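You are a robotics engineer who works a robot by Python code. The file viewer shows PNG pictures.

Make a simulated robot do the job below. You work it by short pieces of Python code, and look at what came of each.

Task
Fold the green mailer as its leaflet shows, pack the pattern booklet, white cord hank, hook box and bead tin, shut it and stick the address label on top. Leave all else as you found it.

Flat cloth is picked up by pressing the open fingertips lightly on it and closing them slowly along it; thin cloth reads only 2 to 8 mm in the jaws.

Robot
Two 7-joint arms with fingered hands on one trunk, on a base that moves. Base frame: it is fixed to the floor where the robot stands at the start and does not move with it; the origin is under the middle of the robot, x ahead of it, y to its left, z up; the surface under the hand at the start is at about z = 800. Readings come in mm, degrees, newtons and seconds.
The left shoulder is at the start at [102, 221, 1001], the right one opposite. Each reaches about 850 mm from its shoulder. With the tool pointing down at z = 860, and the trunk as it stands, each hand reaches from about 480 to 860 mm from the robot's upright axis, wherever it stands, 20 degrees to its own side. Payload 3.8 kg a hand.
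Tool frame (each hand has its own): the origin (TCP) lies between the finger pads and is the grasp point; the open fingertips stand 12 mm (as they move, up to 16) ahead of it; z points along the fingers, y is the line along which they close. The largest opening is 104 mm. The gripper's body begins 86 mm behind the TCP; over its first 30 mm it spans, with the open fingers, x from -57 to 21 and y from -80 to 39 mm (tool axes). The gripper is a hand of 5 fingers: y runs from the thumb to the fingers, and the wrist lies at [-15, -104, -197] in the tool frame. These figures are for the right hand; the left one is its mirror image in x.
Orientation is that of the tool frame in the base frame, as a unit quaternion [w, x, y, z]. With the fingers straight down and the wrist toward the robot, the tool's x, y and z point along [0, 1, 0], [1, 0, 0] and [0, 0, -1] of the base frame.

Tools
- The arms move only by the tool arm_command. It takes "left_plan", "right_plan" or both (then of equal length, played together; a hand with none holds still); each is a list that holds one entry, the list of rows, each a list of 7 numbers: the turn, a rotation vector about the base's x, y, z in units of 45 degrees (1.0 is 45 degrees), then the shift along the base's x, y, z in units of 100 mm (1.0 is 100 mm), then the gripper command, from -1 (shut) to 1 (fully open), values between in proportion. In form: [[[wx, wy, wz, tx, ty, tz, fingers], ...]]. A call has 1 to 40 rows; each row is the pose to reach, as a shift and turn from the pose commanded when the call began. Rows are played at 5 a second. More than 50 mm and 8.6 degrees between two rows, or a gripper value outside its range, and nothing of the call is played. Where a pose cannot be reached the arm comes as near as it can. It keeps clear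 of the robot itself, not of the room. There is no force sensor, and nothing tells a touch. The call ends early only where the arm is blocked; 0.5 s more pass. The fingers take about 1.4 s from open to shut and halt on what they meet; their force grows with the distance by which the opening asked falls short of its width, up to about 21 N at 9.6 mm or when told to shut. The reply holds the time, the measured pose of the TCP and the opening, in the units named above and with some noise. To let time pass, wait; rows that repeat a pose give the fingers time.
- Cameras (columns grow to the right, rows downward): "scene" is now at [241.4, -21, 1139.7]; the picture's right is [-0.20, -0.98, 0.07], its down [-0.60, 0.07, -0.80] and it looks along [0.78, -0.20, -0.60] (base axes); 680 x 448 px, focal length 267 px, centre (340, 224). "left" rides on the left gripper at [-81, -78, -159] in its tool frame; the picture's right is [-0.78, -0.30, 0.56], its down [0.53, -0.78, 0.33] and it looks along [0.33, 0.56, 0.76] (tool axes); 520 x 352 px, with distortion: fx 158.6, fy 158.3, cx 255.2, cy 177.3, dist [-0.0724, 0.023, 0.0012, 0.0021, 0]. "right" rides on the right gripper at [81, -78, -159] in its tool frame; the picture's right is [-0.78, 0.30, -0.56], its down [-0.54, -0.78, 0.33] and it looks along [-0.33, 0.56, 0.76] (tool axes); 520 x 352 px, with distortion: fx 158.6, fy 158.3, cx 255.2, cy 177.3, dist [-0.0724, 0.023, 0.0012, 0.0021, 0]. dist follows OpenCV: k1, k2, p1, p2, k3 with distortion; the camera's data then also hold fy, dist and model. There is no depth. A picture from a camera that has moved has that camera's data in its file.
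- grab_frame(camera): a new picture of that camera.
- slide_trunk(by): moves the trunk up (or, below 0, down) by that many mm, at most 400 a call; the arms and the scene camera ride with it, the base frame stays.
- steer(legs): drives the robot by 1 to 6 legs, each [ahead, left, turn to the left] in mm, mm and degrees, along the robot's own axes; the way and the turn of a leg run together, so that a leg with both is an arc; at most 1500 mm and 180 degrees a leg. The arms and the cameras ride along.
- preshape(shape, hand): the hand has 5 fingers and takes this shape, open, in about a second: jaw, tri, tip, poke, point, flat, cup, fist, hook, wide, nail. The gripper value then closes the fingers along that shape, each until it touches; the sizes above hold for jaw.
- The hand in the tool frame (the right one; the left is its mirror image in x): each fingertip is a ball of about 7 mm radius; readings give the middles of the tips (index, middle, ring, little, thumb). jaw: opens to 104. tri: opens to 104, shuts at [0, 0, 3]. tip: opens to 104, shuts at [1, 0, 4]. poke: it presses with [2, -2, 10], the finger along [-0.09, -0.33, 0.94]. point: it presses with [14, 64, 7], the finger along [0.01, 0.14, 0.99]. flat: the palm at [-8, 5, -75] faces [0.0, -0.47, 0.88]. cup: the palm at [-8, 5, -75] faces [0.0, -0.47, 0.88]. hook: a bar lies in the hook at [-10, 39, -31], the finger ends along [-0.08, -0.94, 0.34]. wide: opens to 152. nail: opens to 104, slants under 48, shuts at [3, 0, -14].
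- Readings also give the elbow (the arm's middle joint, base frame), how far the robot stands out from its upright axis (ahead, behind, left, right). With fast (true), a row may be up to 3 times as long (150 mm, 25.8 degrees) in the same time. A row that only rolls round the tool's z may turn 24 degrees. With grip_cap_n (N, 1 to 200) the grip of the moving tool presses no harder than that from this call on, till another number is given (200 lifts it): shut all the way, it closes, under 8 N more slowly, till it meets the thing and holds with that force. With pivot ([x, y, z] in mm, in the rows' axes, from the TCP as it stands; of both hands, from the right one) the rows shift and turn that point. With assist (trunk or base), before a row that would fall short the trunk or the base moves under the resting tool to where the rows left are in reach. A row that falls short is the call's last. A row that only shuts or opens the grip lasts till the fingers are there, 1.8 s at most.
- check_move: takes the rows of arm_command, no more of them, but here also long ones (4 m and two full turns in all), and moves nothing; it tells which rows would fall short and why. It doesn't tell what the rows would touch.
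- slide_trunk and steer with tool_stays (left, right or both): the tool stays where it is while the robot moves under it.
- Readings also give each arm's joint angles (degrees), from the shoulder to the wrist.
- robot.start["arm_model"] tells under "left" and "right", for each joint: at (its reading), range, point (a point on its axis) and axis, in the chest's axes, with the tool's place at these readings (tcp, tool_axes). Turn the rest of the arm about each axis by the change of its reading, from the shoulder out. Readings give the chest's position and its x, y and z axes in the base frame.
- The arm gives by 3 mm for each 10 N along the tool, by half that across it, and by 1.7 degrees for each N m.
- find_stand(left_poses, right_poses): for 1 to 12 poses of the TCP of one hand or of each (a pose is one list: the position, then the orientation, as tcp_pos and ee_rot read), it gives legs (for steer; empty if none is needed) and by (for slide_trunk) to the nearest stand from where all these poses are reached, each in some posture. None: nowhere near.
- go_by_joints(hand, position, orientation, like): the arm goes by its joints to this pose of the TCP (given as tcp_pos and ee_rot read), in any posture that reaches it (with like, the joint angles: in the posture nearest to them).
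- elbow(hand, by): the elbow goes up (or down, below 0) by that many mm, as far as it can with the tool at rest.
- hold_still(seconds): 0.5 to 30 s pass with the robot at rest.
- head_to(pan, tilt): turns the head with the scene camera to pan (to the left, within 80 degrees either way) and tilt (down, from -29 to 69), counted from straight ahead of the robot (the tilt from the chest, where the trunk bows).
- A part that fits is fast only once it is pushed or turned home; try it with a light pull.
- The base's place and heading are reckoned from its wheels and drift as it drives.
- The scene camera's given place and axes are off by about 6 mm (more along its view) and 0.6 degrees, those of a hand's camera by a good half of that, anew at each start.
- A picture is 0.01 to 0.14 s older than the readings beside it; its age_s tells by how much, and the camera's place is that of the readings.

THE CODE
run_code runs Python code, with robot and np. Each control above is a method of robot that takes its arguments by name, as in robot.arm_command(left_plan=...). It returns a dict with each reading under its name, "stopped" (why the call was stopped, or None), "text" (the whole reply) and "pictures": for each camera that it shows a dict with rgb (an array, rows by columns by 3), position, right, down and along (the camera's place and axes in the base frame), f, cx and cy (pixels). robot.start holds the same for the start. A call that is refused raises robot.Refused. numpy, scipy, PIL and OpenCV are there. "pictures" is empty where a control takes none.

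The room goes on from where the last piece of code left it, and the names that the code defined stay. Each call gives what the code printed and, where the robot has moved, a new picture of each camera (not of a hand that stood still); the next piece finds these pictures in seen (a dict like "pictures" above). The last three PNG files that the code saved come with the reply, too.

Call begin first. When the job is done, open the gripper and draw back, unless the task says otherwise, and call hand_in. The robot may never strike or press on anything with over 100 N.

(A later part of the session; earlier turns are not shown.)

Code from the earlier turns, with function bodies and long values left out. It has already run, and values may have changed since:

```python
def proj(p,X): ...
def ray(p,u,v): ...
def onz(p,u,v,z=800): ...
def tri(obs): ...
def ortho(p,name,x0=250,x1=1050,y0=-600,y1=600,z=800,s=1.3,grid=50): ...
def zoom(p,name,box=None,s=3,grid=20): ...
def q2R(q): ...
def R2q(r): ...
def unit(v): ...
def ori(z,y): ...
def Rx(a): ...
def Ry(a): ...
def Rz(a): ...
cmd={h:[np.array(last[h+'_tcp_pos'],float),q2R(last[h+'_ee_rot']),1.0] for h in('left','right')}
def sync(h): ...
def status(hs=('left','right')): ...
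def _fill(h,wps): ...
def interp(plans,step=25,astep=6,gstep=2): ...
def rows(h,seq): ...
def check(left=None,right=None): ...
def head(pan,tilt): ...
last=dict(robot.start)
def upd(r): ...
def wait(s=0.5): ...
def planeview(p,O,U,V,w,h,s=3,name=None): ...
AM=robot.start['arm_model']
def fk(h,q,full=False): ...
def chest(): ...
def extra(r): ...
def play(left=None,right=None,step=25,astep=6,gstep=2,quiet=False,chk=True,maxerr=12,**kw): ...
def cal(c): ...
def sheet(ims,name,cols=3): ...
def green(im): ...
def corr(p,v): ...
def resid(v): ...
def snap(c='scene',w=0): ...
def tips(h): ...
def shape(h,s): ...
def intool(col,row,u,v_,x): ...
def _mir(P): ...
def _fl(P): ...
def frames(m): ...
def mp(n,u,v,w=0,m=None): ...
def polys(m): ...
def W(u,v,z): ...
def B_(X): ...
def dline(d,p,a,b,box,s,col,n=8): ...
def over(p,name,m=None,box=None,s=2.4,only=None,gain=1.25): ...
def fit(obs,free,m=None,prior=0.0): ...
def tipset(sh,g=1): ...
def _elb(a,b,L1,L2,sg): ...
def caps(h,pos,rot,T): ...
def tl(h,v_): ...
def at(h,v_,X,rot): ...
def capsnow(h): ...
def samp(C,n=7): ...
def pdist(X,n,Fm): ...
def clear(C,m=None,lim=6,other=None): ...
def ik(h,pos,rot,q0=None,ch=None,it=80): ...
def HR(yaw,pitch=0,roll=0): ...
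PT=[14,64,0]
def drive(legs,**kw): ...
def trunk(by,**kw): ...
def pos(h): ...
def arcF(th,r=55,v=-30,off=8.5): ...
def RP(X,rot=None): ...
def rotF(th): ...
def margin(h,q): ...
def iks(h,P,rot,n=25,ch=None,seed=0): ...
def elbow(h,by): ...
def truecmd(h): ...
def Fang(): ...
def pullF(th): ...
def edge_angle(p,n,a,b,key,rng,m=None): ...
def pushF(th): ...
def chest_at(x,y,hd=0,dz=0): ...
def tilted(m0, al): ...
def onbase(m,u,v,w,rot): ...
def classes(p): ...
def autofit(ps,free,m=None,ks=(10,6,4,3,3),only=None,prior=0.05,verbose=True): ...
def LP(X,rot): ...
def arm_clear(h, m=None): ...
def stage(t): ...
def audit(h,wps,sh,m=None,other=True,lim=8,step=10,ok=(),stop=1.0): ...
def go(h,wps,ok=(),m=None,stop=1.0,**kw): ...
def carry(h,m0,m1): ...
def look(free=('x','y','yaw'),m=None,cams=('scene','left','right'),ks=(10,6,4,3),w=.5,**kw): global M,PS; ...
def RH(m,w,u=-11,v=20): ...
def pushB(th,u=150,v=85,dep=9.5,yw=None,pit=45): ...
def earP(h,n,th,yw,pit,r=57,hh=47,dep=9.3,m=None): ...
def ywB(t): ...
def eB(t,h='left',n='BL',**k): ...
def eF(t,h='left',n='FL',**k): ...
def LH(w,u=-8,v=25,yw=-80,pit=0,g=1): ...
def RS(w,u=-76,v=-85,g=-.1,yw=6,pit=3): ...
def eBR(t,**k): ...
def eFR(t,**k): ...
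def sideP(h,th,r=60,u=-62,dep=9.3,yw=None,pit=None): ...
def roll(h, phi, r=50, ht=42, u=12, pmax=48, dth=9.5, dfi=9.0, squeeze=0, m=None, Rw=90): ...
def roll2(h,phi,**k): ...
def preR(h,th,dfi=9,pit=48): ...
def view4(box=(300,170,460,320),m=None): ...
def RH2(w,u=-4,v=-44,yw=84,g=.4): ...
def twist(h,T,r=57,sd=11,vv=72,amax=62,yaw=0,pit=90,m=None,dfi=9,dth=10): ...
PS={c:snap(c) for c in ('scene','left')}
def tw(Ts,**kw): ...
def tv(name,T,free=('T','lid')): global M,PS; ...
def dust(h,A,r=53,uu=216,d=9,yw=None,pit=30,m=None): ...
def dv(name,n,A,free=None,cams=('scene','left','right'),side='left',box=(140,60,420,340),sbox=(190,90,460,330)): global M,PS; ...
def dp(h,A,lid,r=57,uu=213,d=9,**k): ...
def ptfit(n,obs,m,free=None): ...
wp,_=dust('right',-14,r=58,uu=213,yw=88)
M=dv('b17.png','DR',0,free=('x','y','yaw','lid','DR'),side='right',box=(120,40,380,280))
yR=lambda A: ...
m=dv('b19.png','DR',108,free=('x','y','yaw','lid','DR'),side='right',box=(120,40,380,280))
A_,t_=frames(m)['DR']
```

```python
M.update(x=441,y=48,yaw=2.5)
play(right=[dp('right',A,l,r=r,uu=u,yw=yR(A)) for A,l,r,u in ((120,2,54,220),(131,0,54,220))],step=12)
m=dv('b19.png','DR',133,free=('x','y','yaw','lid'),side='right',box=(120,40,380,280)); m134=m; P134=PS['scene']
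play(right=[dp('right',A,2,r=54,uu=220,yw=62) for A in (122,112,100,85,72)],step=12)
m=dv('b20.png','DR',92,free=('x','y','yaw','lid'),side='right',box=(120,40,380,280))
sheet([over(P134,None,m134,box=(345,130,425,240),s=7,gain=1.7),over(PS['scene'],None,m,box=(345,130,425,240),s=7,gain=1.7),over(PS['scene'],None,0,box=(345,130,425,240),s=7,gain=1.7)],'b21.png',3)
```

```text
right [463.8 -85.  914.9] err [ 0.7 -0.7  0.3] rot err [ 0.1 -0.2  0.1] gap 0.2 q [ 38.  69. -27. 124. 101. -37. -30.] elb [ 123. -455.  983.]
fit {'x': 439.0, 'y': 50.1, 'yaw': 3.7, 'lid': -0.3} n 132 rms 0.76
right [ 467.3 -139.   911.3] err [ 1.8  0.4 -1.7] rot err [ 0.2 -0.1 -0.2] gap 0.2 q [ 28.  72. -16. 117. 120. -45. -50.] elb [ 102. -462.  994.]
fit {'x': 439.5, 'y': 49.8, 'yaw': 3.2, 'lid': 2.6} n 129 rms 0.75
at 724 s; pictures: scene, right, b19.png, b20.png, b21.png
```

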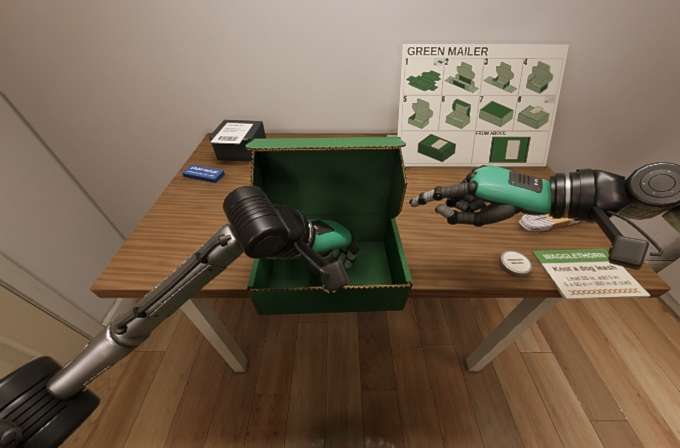

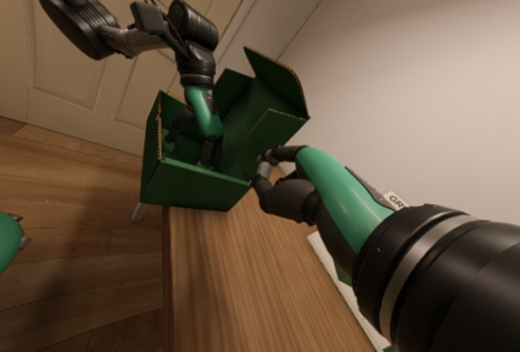

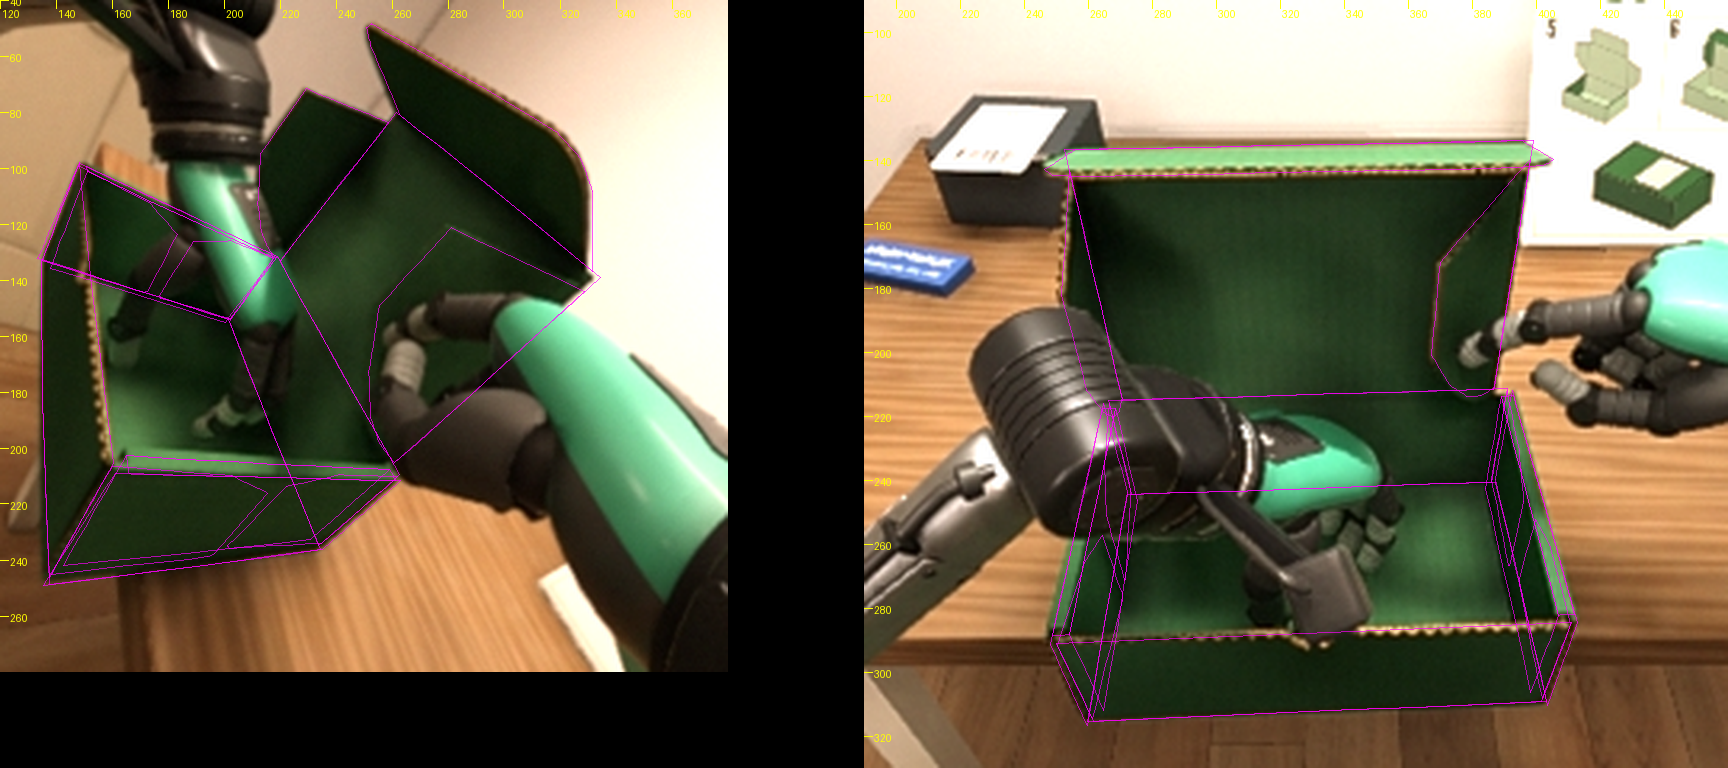

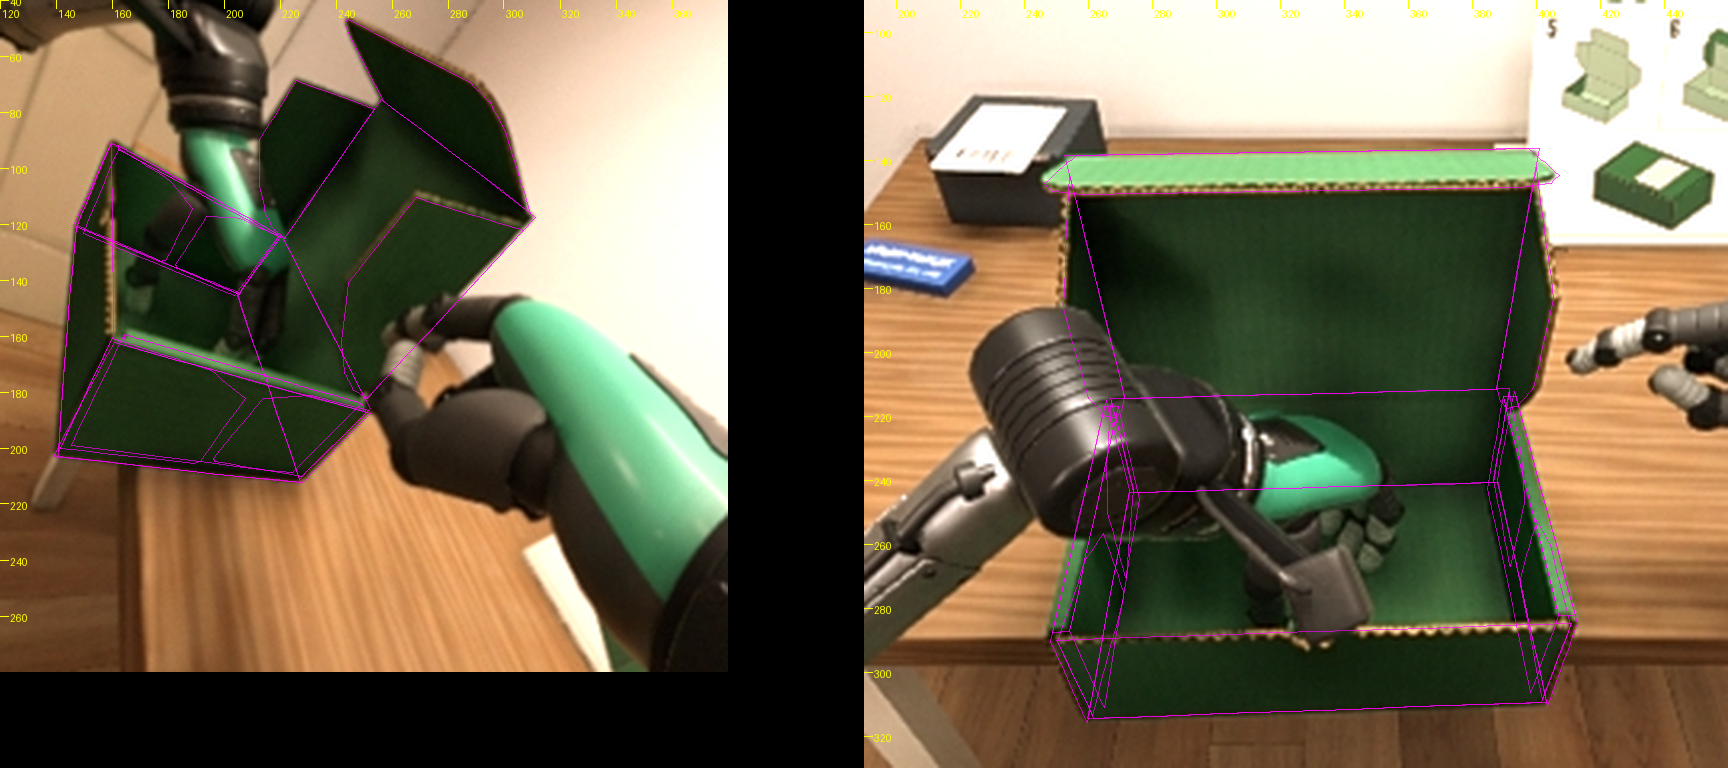

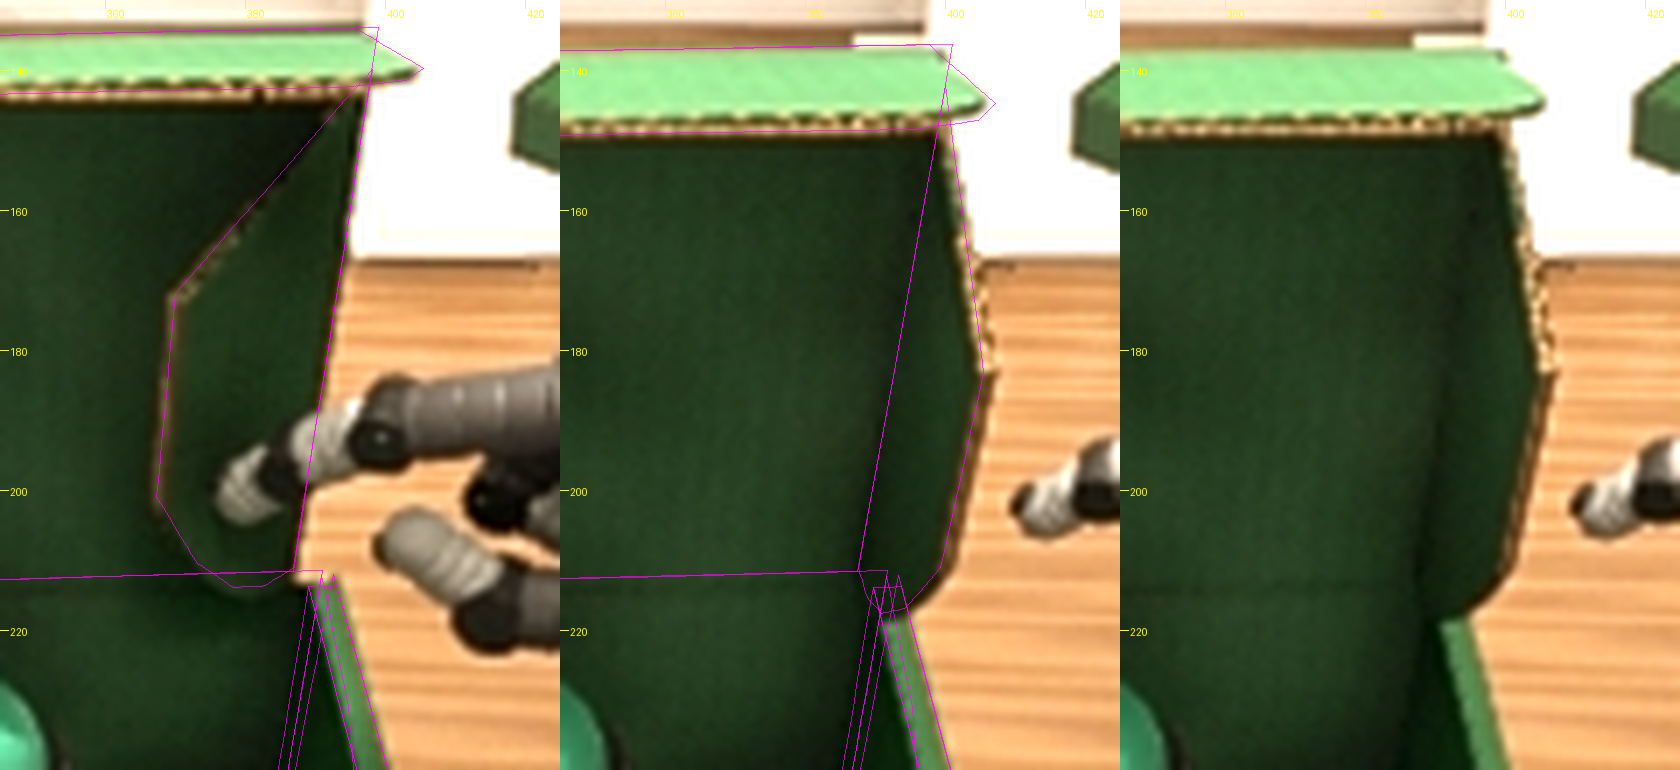

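```python
M.update(x=440,y=49.5,yaw=3.2)
play(right=[dp('right',A,l,r=54,uu=220,yw=y) for A,l,y in ((88,2,62),(100,2,62),(115,1,60),(126,0,58),(134,-1,56),(134,-1,56),(122,1,60),(110,2,62),(95,2,62),(75,2,62))],step=12)
P,r_,g=cmd['right']; M.update(DR=93.5,lid=2.4)
go('right',[(P+[-10,-70,30],r_,g)])
wps=[LH(25,-14,-2,-44,0,.1),LH(55,-22,-5,-52,0,-.1),LH(85,-35,-5,-65,0,-.3),LH(102,-58,10,-75,0,-.3),LH(108,-68,80,-80,0,-.3),LH(115,-60,200,-80,0,-.3)]
go('left',wps,ok=('base','table'))
look(('x','y','yaw','lid'))
sheet([over(PS['scene'],None,M,box=(230,120,430,330),s=4,gain=1.7),over(PS['scene'],None,0,box=(230,120,430,330),s=4,gain=1.7)],'b22.png',2)
```

```text
right [ 467.1 -135.6  913.8] err [ 1.7 -0.6  0.8] rot err [ 0.1 -0.2  0.2] gap 96.2 q [ 31.  71. -18. 117. 120. -45. -51.] elb [ 108. -459.  991.]
audit right 8 {}
right [ 457.2 -204.8  942.9] err [ 1.8  0.2 -0.1] rot err [ 0.1 -0.3  0.1] gap 96.2 q [  9.  79.   6. 112. 135. -52. -61.] elb [  80. -472. 1025.]
audit left 35 {'base': (('thumb2', 4.2), 0), 'table': (('middle2', 6.7), 0)}
left [371.2 246.4 917.3] err [2.3 0.6 0.8] rot err [ 0.  -0.2 -0.1] gap 38.3 q [ 31.  51.   1. 128.  93. -98. -31.] elb [134. 485. 916.]
fit {'x': 440.5, 'y': 50.8, 'yaw': 3.2, 'lid': 2.9} n 161 rms 0.76
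at 733 s; pictures: scene, right, left, b22.png
```

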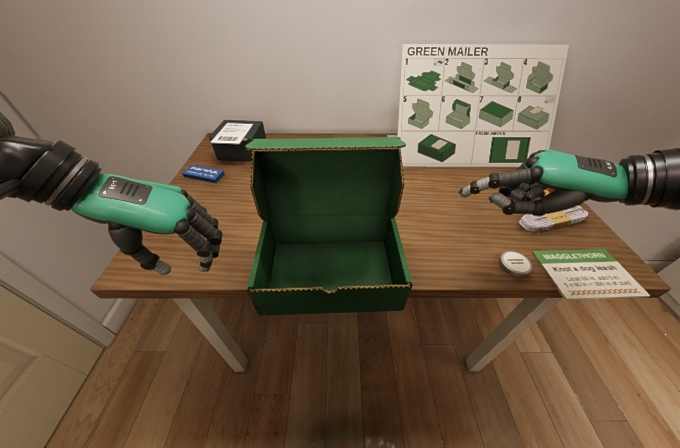

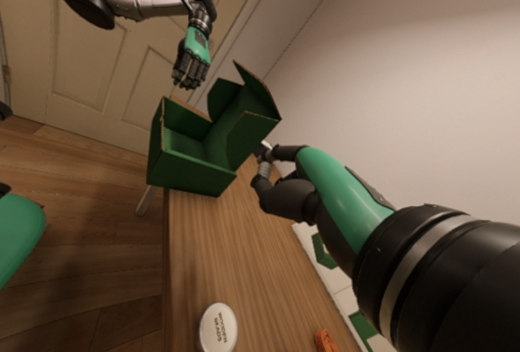

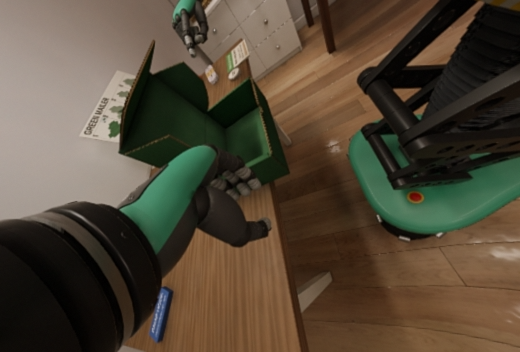

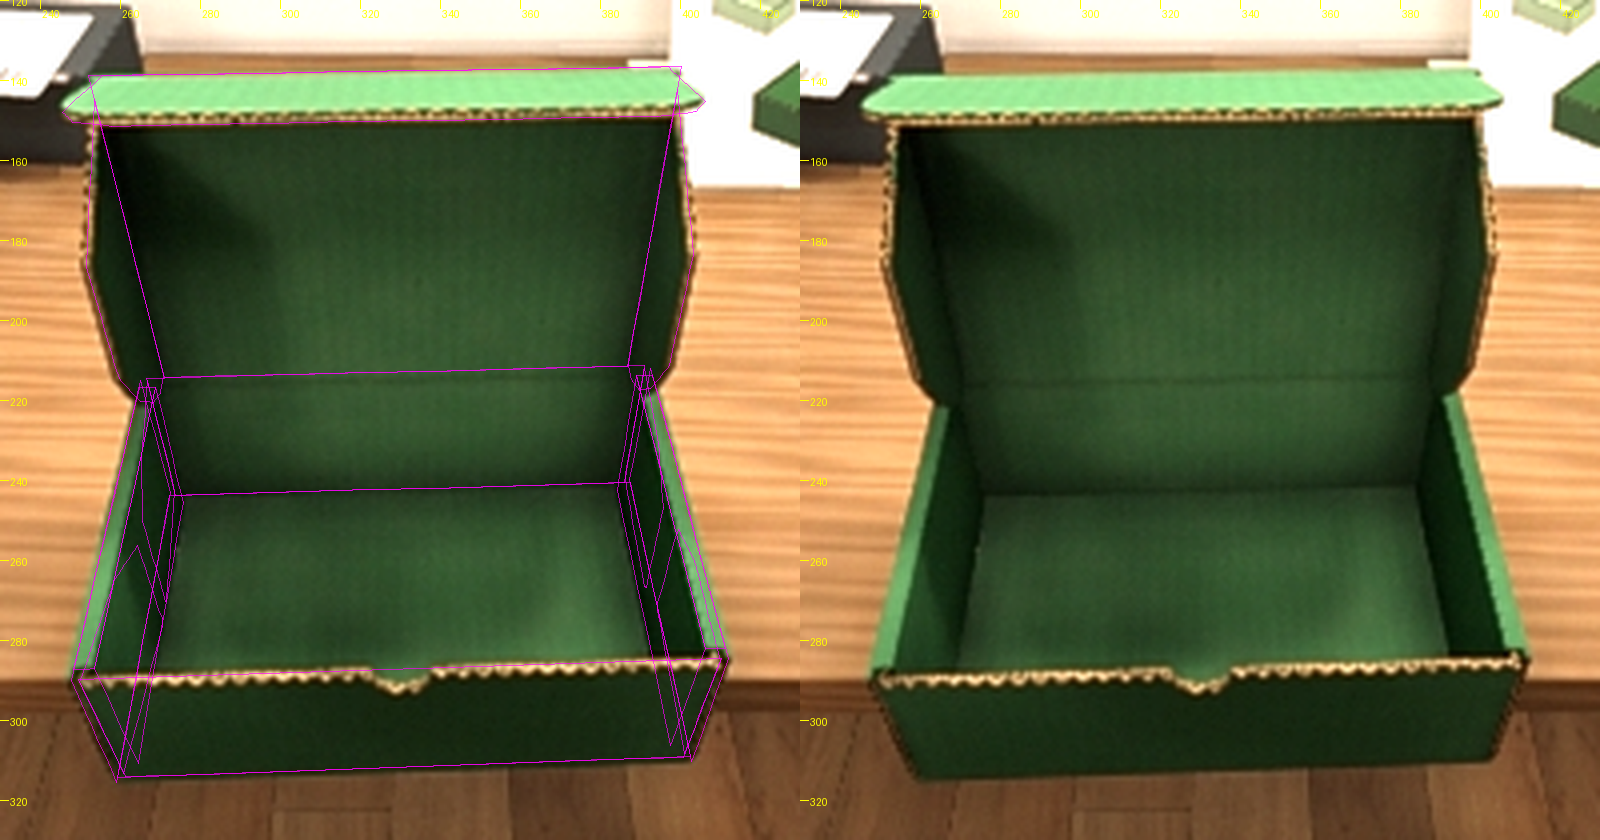

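```python
drive([[-120,0,0]]); shape('left','point')
def FP(h,du,v=70,z=26,yw=35,pit=12,m=None):
    m=m or M; sg=1 if h=='left' else -1
    X=W(-76.3-1.5-7-1+du,sg*v,0); X[2]=800+z; rot=HR(m['yaw']-sg*yw,pit)
    return (at(h,PT,X,rot),rot,1.)
status()
for h in ('left','right'):
    wps=[FP(h,-40,v=110,z=90),FP(h,-15)]
    audit(h,wps,'point',lim=20,stop=-99); print(check(**{h:wps+[FP(h,75)]})['text'][:200])
    print(clear(caps(h,*FP(h,0)[:2],tipset('point')),M,25))
```

```text
None [] [-147.1, 33.6, 0.3]
left point 0.0 [[-14.1, 67.0, -2.2], [9.6, -7.6, -52.7], [24.6, -9.9, -58.5], [37.0, -9.7, -60.1], [-17.7, 33.4, -26.8]]
left [251.5 247.7 916.1] err [0.  0.1 0. ] rot err [0. 0. 0.] gap 0.0 q [ 31.  51.   1. 128.  93. -98. -31.] elb [ 12. 483. 916.]
right [ 336.6 -204.6  942.6] err [0. 0. 0.] rot err [0. 0. 0.] gap 96.2 q [  9.  79.   7. 113. 135. -52. -61.] elb [ -43. -471. 1026.]
audit left 18 {'F': (('index2', 15.5), 17)}
left hand would fall short: row 1, 2 (row 1: joint 4 at its end (1 is at the shoulder); short by 16.0 mm and 12.0 degrees; another posture of the arm reaches the last pose; with assist the robot looks for a place from which the rows are in reach)
left fingertips at the last pose, as now bent (base frame): [[426.0, 118.0, 828.0], [368.0, 182.0, 862.0], [373.0, 197.0, 868.0], [378.0, 208.0, 870.0], [392.0, 134.0, 846.0]]
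left hand would fall short: row 1, 2 (row 1: joint 4 at its end (1 is at the shoulder); short by 16.0 mm and 12.0 degrees; another posture of the arm reaches the last pose; with assist the robot looks
{'base': ('index2', 18.2), 'F': ('index2', 0.5), 'FL': ('ring1', 9.9), 'L': ('ring1', 7.8), 'L1': ('ring1', 17.6), 'L2': ('ring1', 16.7)}
audit right 21 {'F': (('index2', 15.5), 20)}
every row is in reach
right fingertips at the last pose, as now bent (base frame): [[431.0, -21.0, 825.0], [382.0, -88.0, 867.0], [390.0, -103.0, 872.0], [396.0, -113.0, 875.0], [400.0, -40.0, 845.0]]
every row is in reach
right fingertips at the last pose, as now bent (base frame): [[431.0, -21.0, 825.0], [382.0, -88.0, 867.0], [390.0, -103.0, 872.0], [396.0, -113.0, 875.0], [400.0, -40.0, 845.0]]
{'base': ('index2', 18.2), 'F': ('index2', 0.5), 'FR': ('ring1', 9.9), 'R': ('ring1', 7.8), 'R1': ('ring1', 17.6), 'R2': ('ring1', 16.7)}
at 737 s; pictures: scene, right, left
```

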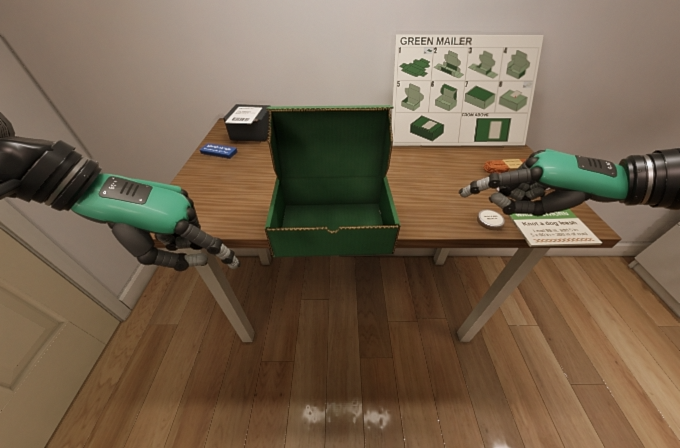

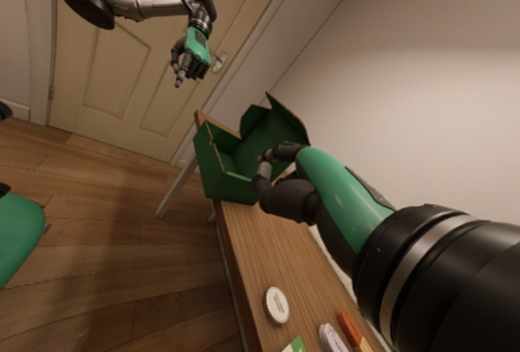

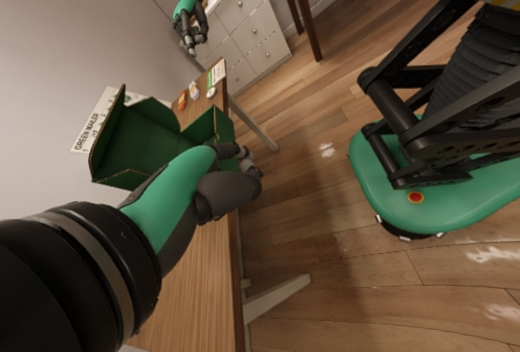

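```python
look(('x','y','yaw'))
kw=dict(v=98,yw=62,pit=12,z=28)
Wp={h:[FP(h,-25,**dict(kw,v=125,z=60)),FP(h,-12,**kw)] for h in ('left','right')}
for h in Wp:
    audit(h,Wp[h],'point',lim=15); print(clear(caps(h,*FP(h,0,**kw)[:2],tipset('point')),M,25))
play(**Wp)
m1=dict(M,x=512,yaw=1.0)
play(left=[FP('left',0,**kw),FP('left',0,m=m1,**kw)],right=[FP('right',0,**kw),FP('right',0,m=m1,**kw)],step=12)
play(left=[FP('left',-25,m=m1,**kw),FP('left',-30,m=m1,**dict(kw,v=190,z=90))],right=[FP('right',-25,m=m1,**kw),FP('right',-30,m=m1,**dict(kw,v=190,z=90))])
look(('x','y','yaw','lid'),m=m1)
sheet([over(PS['scene'],None,M,box=(250,90,420,260),s=5,gain=1.7),over(PS['right'],None,M,s=1.7,gain=1.7)],'b23.png',2)
```

```text
fit {'x': 440.8, 'y': 50.7, 'yaw': 3.6} n 165 rms 0.73
audit left 14 {'F': (('index2', 12.5), 13), 'FL': (('index1', 15.0), 13)}
{'base': ('index2', 20.1), 'F': ('index2', 0.5), 'FL': ('index1', 3.1), 'L': ('index1', 4.1), 'L1': ('index1', 12.3), 'L2': ('index1', 7.9)}
audit right 17 {'F': (('index2', 12.5), 16), 'FR': (('index1', 15.0), 16)}
{'base': ('index2', 20.1), 'F': ('index2', 0.5), 'FR': ('index1', 3.1), 'R': ('index1', 4.1), 'R1': ('index1', 12.3), 'R2': ('index1', 7.9)}
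left [317.3 202.5 814.9] err [ 1.1 -0.5  0.2] rot err [ 0.4  0.  -0.2] gap 0.0 q [ 17.  40.  -3. 123.  71. -74. -30.] elb [-27. 442. 859.]
right [ 335.3 -116.3  813.7] err [-0.9 -0.3 -1. ] rot err [-0.  -0.1 -0.1] gap 96.2 q [ 39.  62. -33. 116.  90. -54. -33.] elb [  18. -435.  955.]
left [331.7 203.2 813.7] err [ 0.8 -1.5 -1. ] rot err [ 0.  -0.1  0.3] gap 0.0 q [ 21.  40.  -5. 119.  73. -76. -34.] elb [ -9. 439. 857.]
right [ 346.2 -115.2  814.7] err [ 0.8 -0.6  0. ] rot err [-0.1  0.1 -0.1] gap 96.2 q [ 40.  61. -33. 116.  88. -54. -30.] elb [  23. -432.  950.]
left [292.8 293.6 878.9] err [-2.4 -1.   2.2] rot err [-0.1 -0.2  0.3] gap 0.0 q [ 12.  47.  17. 122.  89. -85. -37.] elb [-45. 476. 886.]
right [ 318.4 -208.5  876.8] err [-2.8 -0.2  0.1] rot err [ 0.1  0.  -0.1] gap 96.2 q [ 29.  85. -19. 118. 118. -50. -46.] elb [ -35. -477. 1054.]
fit {'x': 440.6, 'y': 50.5, 'yaw': 3.4, 'lid': 2.3} n 195 rms 0.64
at 742 s; pictures: scene, right, left, b23.png
```

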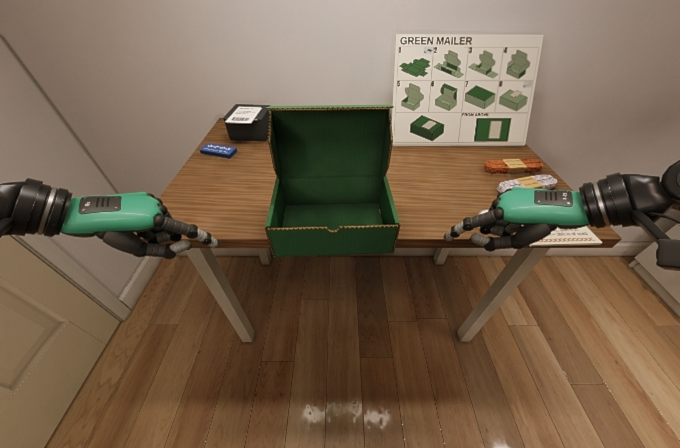

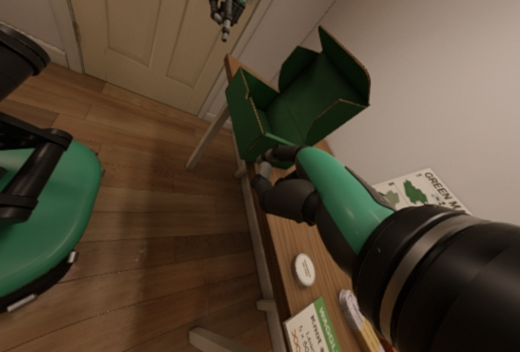

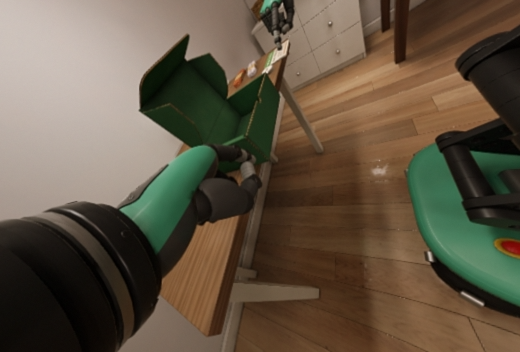

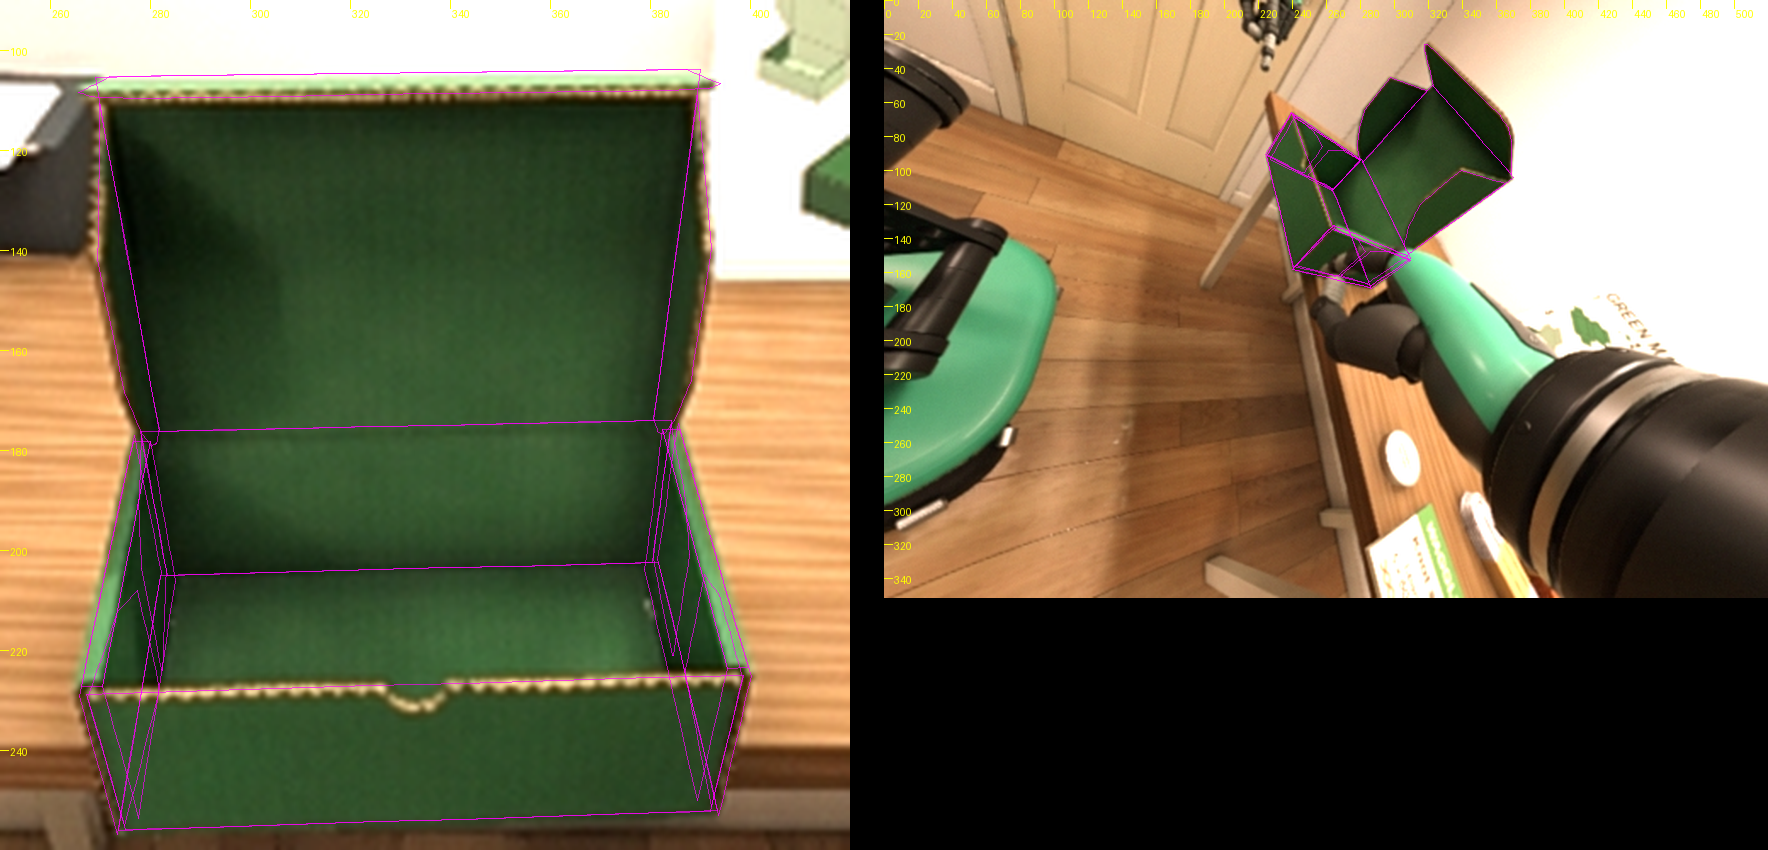

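```python
def FP(h,du,v=70,z=26,yw=35,pit=12,m=None):
    m=m or M; sg=1 if h=='left' else -1
    X=mp('base',-76.3-1.5-7-1+du,sg*v,0,m); X[2]=800+z; rot=HR(m['yaw']-sg*yw,pit)
    return (at(h,PT,X,rot),rot,1.)
Wp={h:[FP(h,-25,**dict(kw,v=125,z=60)),FP(h,-12,**kw)] for h in ('left','right')}
for h in Wp: audit(h,Wp[h],'point',lim=15)
play(**Wp)
m1=dict(M,x=512,yaw=1.0)
play(left=[FP('left',0,**kw),FP('left',0,m=m1,**kw)],right=[FP('right',0,**kw),FP('right',0,m=m1,**kw)],step=10)
play(left=[FP('left',-25,m=m1,**kw),FP('left',-30,m=m1,**dict(kw,v=190,z=90))],right=[FP('right',-25,m=m1,**kw),FP('right',-30,m=m1,**dict(kw,v=190,z=90))])
look(('x','y','yaw','lid'),m=m1)
sheet([over(PS['scene'],None,M,box=(250,80,420,250),s=5,gain=1.7),over(PS['right'],None,M,s=1.7,gain=1.7)],'b23.png',2)
```

```text
audit left 13 {'F': (('index2', 12.5), 12), 'FL': (('index1', 15.0), 12)}
audit right 13 {'F': (('index2', 12.5), 12), 'FR': (('index1', 15.0), 12)}
left [317.6 203.5 815.2] err [1.1 0.2 0.5] rot err [ 0.2 -0.3  0. ] gap 0.0 q [ 17.  41.  -3. 123.  72. -74. -30.] elb [-28. 448. 862.]
right [ 332.2 -114.6  812.4] err [-3.3  1.3 -2.3] rot err [-0.2 -0.3 -0. ] gap 96.2 q [ 38.  62. -33. 117.  90. -54. -33.] elb [  15. -437.  955.]
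left [405.8 206.7 814.2] err [-0.6 -1.8 -0.5] rot err [ 0.2 -0.2 -0.2] gap 95.8 q [ 36.  36. -13. 102.  73. -76. -39.] elb [ 50. 423. 869.]
right [ 411.1 -110.   812.3] err [-0.9  1.1 -2.4] rot err [-0.  -0.2  0.1] gap 96.2 q [ 50.  49. -37. 100.  86. -60. -36.] elb [  70. -394.  931.]
left [373.7 298.8 879. ] err [-1.1 -1.2  2.3] rot err [ 0.  -0.1  0. ] gap 95.8 q [ 33.  45.   1. 104.  86. -86. -41.] elb [ 30. 463. 900.]
right [ 381.9 -204.2  872.7] err [-1.7 -0.6 -4. ] rot err [ 0.  -0.1  0. ] gap 96.2 q [ 45.  64. -26. 104. 102. -65. -42.] elb [  26. -443.  978.]
fit {'x': 510.1, 'y': 52.4, 'yaw': 1.5, 'lid': 3.7} n 136 rms 0.79
at 749 s; pictures: scene, right, left, b23.png
```

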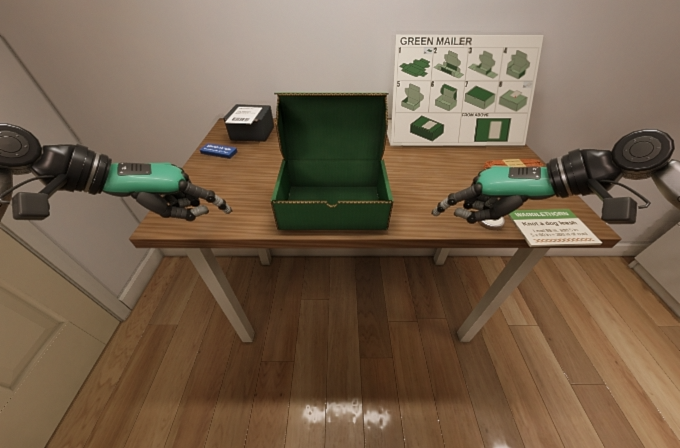

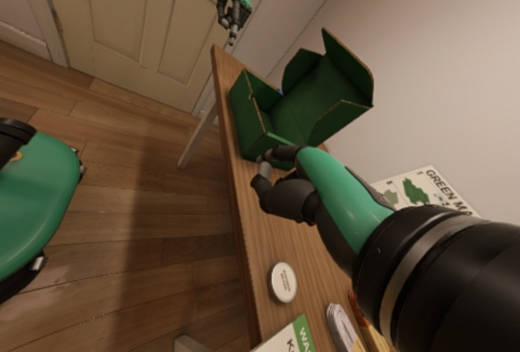

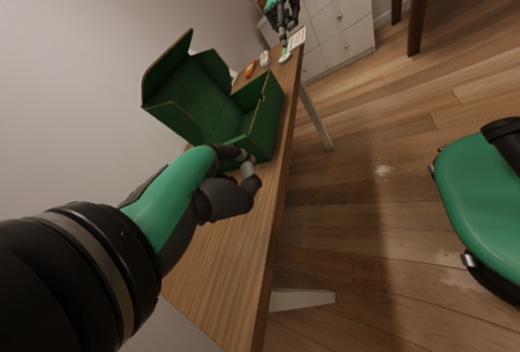

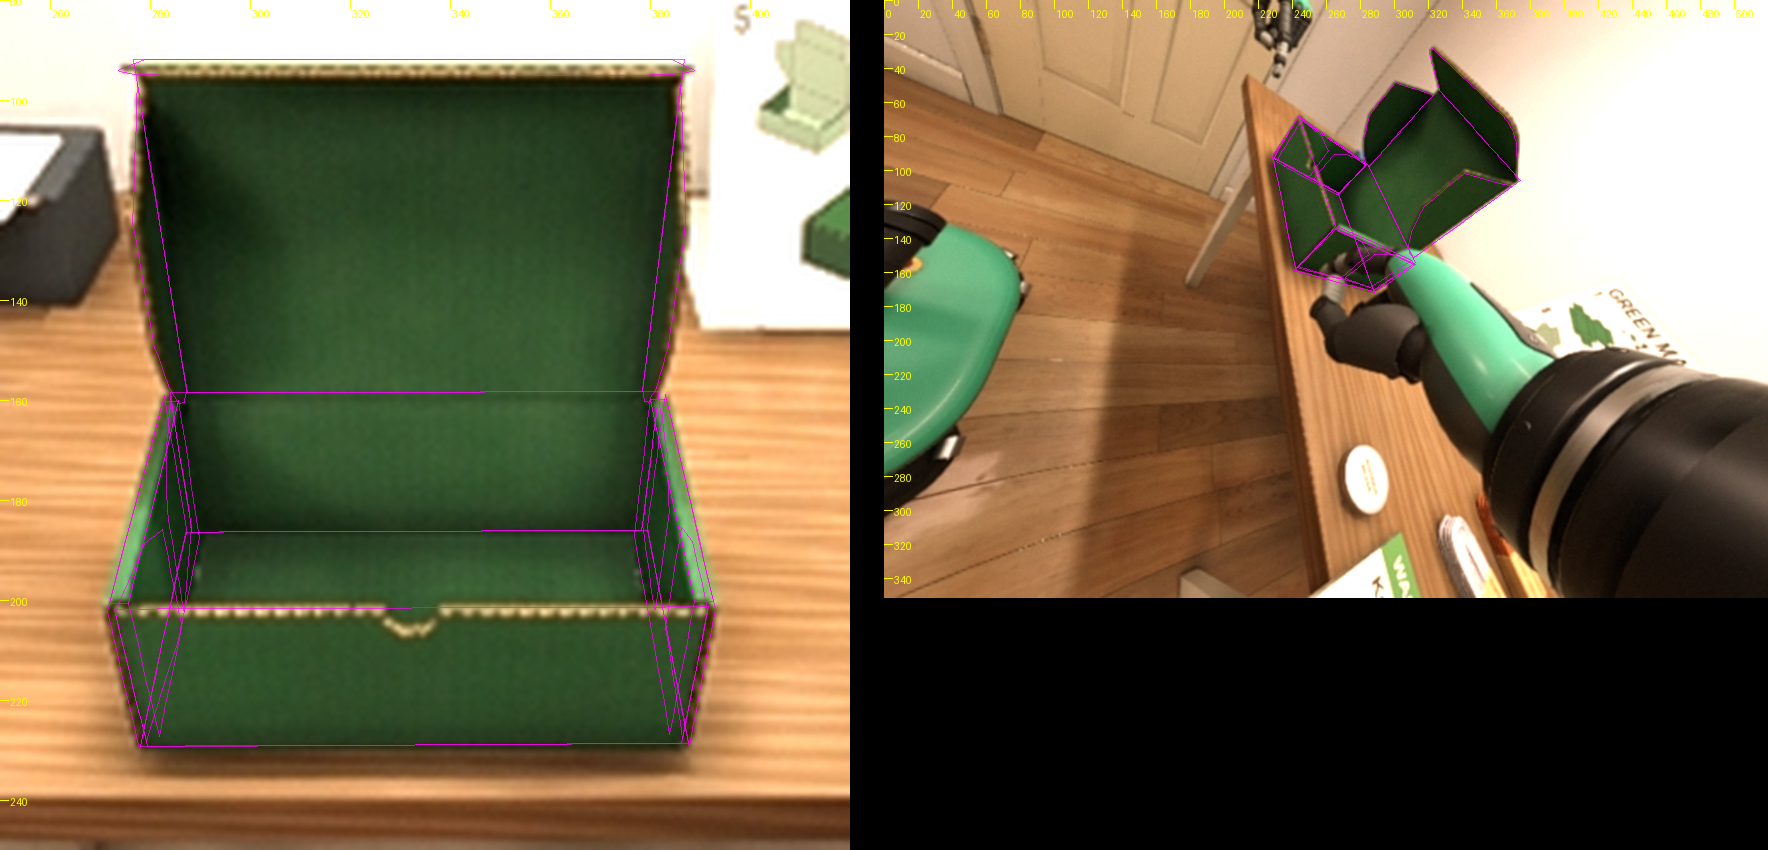

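```python
go('right',[(np.array([400,-260,940.]),HR(50,5),1),(np.array([430,-400,930.]),HR(15,-5),1)])
shape('right','jaw')
head(-35,35); wait(.6)
A1=snap('right'); S1=snap('scene')
a=ortho(A1,None,360,760,-570,-230,805,2.2); b=ortho(S1,None,360,760,-570,-230,805,2.2)
sheet([a,b],'b24.png',2)
```

```text
audit right 24 {}
right [ 429.9 -402.   928.5] err [-0.1 -2.  -1.5] rot err [ 0.1 -0.  -0.1] gap 96.2 q [ 63.  68. -30.  86.  78. -80.  -7.] elb [  40. -450. 1020.]
right jaw 96.1 [[5.0, 58.5, 2.7], [-11.7, 51.2, 3.7], [-27.2, 50.7, 2.3], [-42.6, 48.4, -15.4], [0.9, -55.9, 3.0]]
at 755 s; pictures: scene, right, b24.png
```

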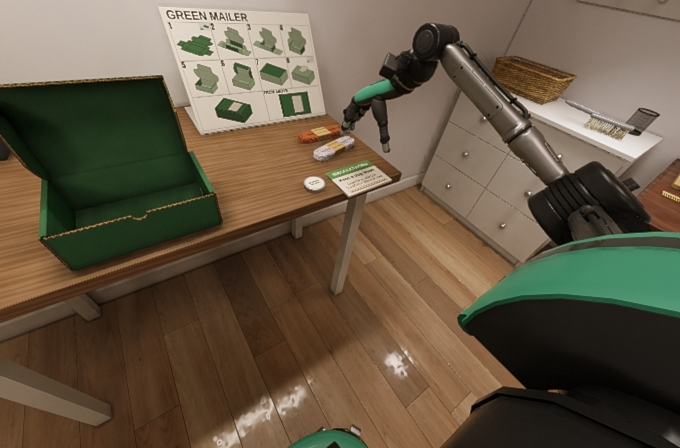

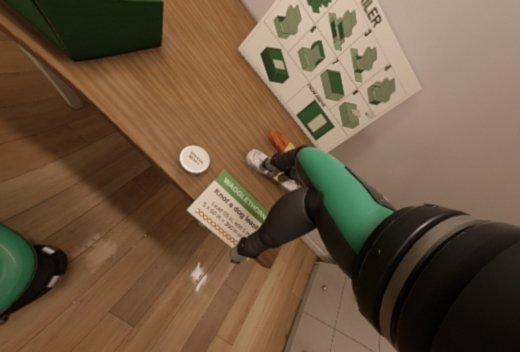

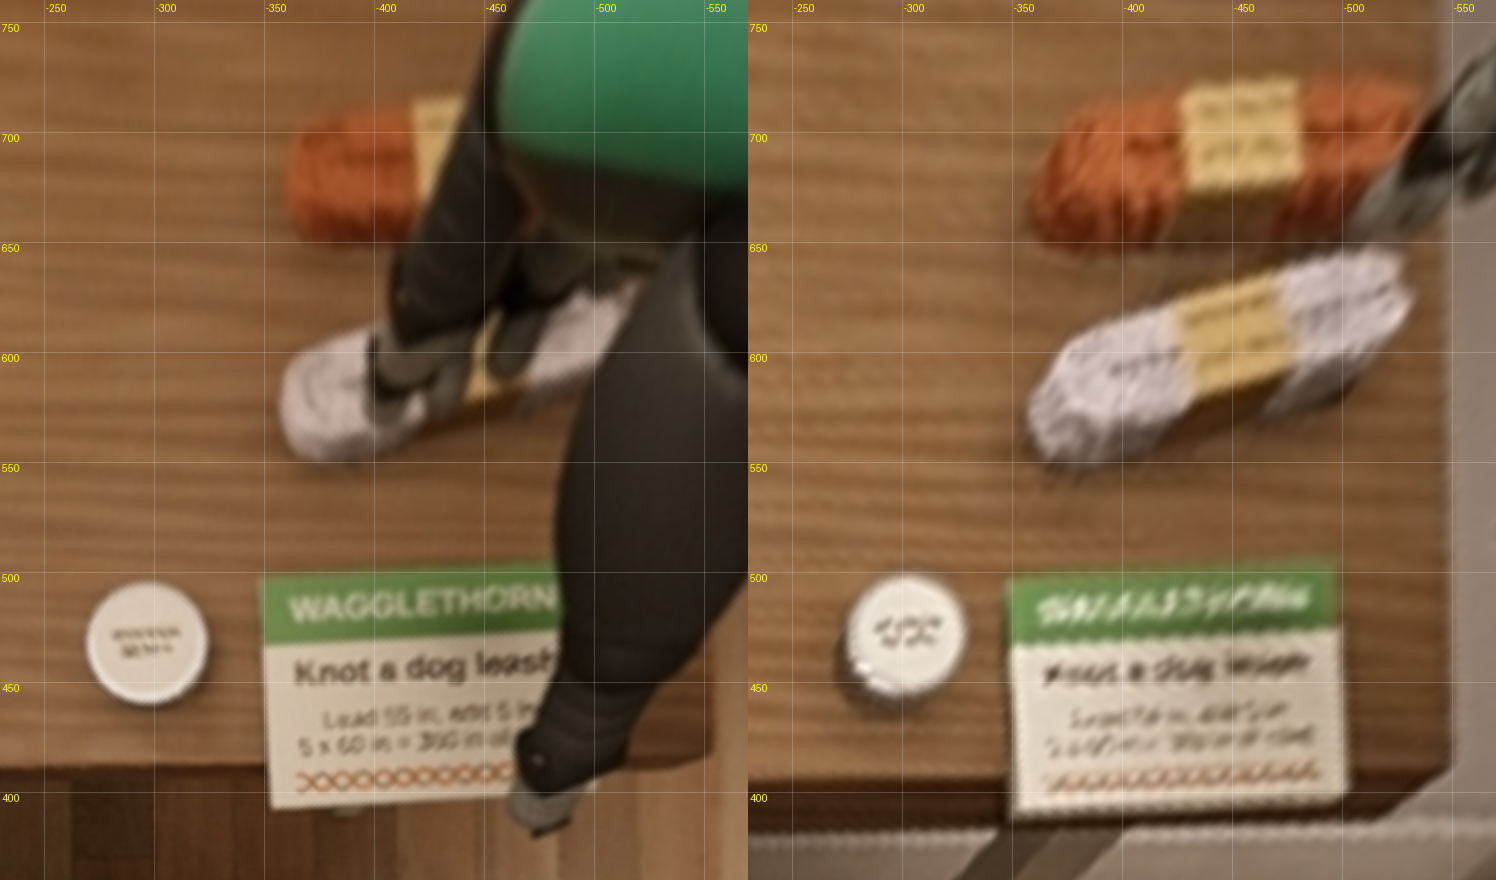

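```python
print('drawers floor pts',onz(S1,420,190,0),onz(S1,520,268,0),onz(S1,630,165,800))
for nm,(u,v) in dict(a=(347,198),b=(391,181)).items(): print(nm,onz(S1,u,v,804))
rb=HR(2.7,88)
wps=[(np.array([340,-420,930.]),HR(5,20),0),(np.array([340,-422,860.]),HR(3,60),-.3),(np.array([355,-424,803.]),rb,-.4),(np.array([400,-422,803.]),rb,-.4)]
q=None
for w in wps:
    q,e,el=ik('right',w[0],w[1],q); print(q.round(),round(e,1),el.round(),clear(caps('right',w[0],w[1],tipset('tri',w[2])),M,15))
check(right=wps)
print(AM['right']['range'],chest())
```

```text
drawers floor pts [  958.5 -1580.      0. ] [  111.4 -1612.4     0. ] [   98.8 -1447.7   800. ]
a [ 389.6 -345.8  804. ]
b [ 397.6 -496.4  804. ]
[ 49. 121. -53. 120. 106. -11.   1.] 0.0 [-132. -449. 1195.] {}
[ 43. 105. -81. 114.  95.  58.  -9.] 0.0 [ -89. -475. 1123.] {}
[ 41.  74. -86.  81.  86.  93.  -5.] 0.0 [ -18. -459.  986.] {}
[ 44.  69. -84.  74.  86.  88.  -4.] 0.0 [   2. -447.  969.] {'table': ('thumb2', -5.7)}
every row is in reach
right fingertips at the last pose, as now bent (base frame): [[403.0, -416.0, 861.0], [405.0, -433.0, 861.0], [402.0, -450.0, 861.0], [383.0, -466.0, 860.0], [398.0, -422.0, 742.0]]
[[-66.0, 170.0], [-23.0, 147.0], [-147.0, 147.0], [2.0, 144.0], [-164.0, 164.0], [-115.0, 115.0], [-172.0, 172.0]] (array([-109.6,   35.5, 1088.3]), array([[ 1. , -0. ,  0.2],
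       [ 0. ,  1. ,  0. ],
       [-0.2,  0. ,  1. ]]))
at 755 s; pictures: scene
```

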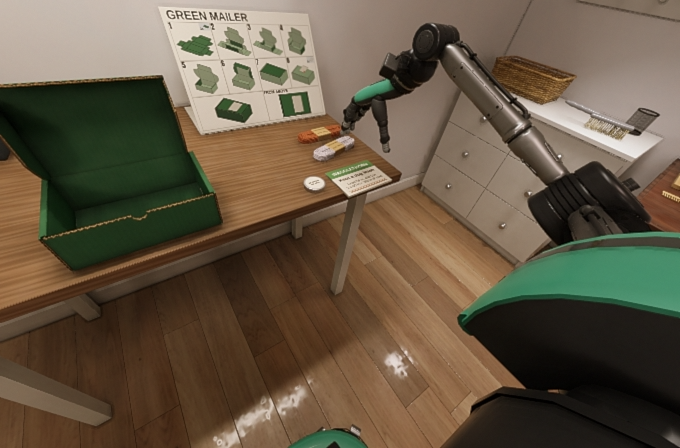

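```python
shape('right','tri')
go('right',[(np.array([375,-420,900.]),HR(5,25),-.2),(np.array([340,-422,850.]),HR(3,60),-.3),(np.array([355,-424,803.]),rb,-.4)])
head(-45,38); wait(.6)
A2=snap('right'); S2=snap('scene')
sheet([over(A2,None,0,box=(140,110,380,290),s=4,gain=1.8),over(S2,None,0,box=(230,110,390,230),s=6,gain=1.4)],'b25.png',2)
print(last['right_fingertips'],tips('right'))
```

```text
right tri 103.1 [[8.4, 56.8, 3.9], [-8.5, 59.2, 3.9], [-24.9, -6.2, -50.0], [-36.7, -9.9, -55.6], [0.0, -60.3, 1.9]]
audit right 21 {}
CHECK (17 rows): right hand would fall short: row 13, 14, 15, 16, 17 (row 13: joint 2, 3 at its end (1 is at the shoulder); short by 9.0 mm and 5.0 degrees; another posture of the arm reaches the last pose; with assist the robot looks for a place from which the rows are in reach)
right fingertips at the last pose, as now bent (base frame): [[358.0, -416.0, 859.0], [360.0, -433.0, 861.0], [304.0, -451.0, 797.0], [299.0, -464.0, 794.0], [353.0, -424.0, 742.0]]
Traceback (most recent call last):
  File "code119", line 2, in <module>
    go('right',[(np.array([375,-420,900.]),HR(5,25),-.2),(np.array([340,-422,850.]),HR(3,60),-.3),(np.array([355,-424,803.]),rb,-.4)])
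    ~~^^^^^^^^^^^^^^^^^^^^^^^^^^^^^^^^^^^^^^^^^^^^^^^^^^^^^^^^^^^^^^^^^^^^^^^^^^^^^^^^^^^^^^^^^^^^^^^^^^^^^^^^^^^^^^^^^^^^^^^^^^^^^^^^
  File "code48", line 11, in go
    audit(h,wps,last[h+'_shape'],m,ok=ok,stop=stop); return play(**{h:wps},**kw)
                                                            ~~~~^^^^^^^^^^^^^^^^
  File "code9", line 9, in play
    print('CHECK (%d rows):'%len(idx),t); raise RuntimeError('not in reach, nothing moved')
                                          ^^^^^^^^^^^^^^^^^^^^^^^^^^^^^^^^^^^^^^^^^^^^^^^^^
RuntimeError: not in reach, nothing moved
at 756 s; pictures: scene
```

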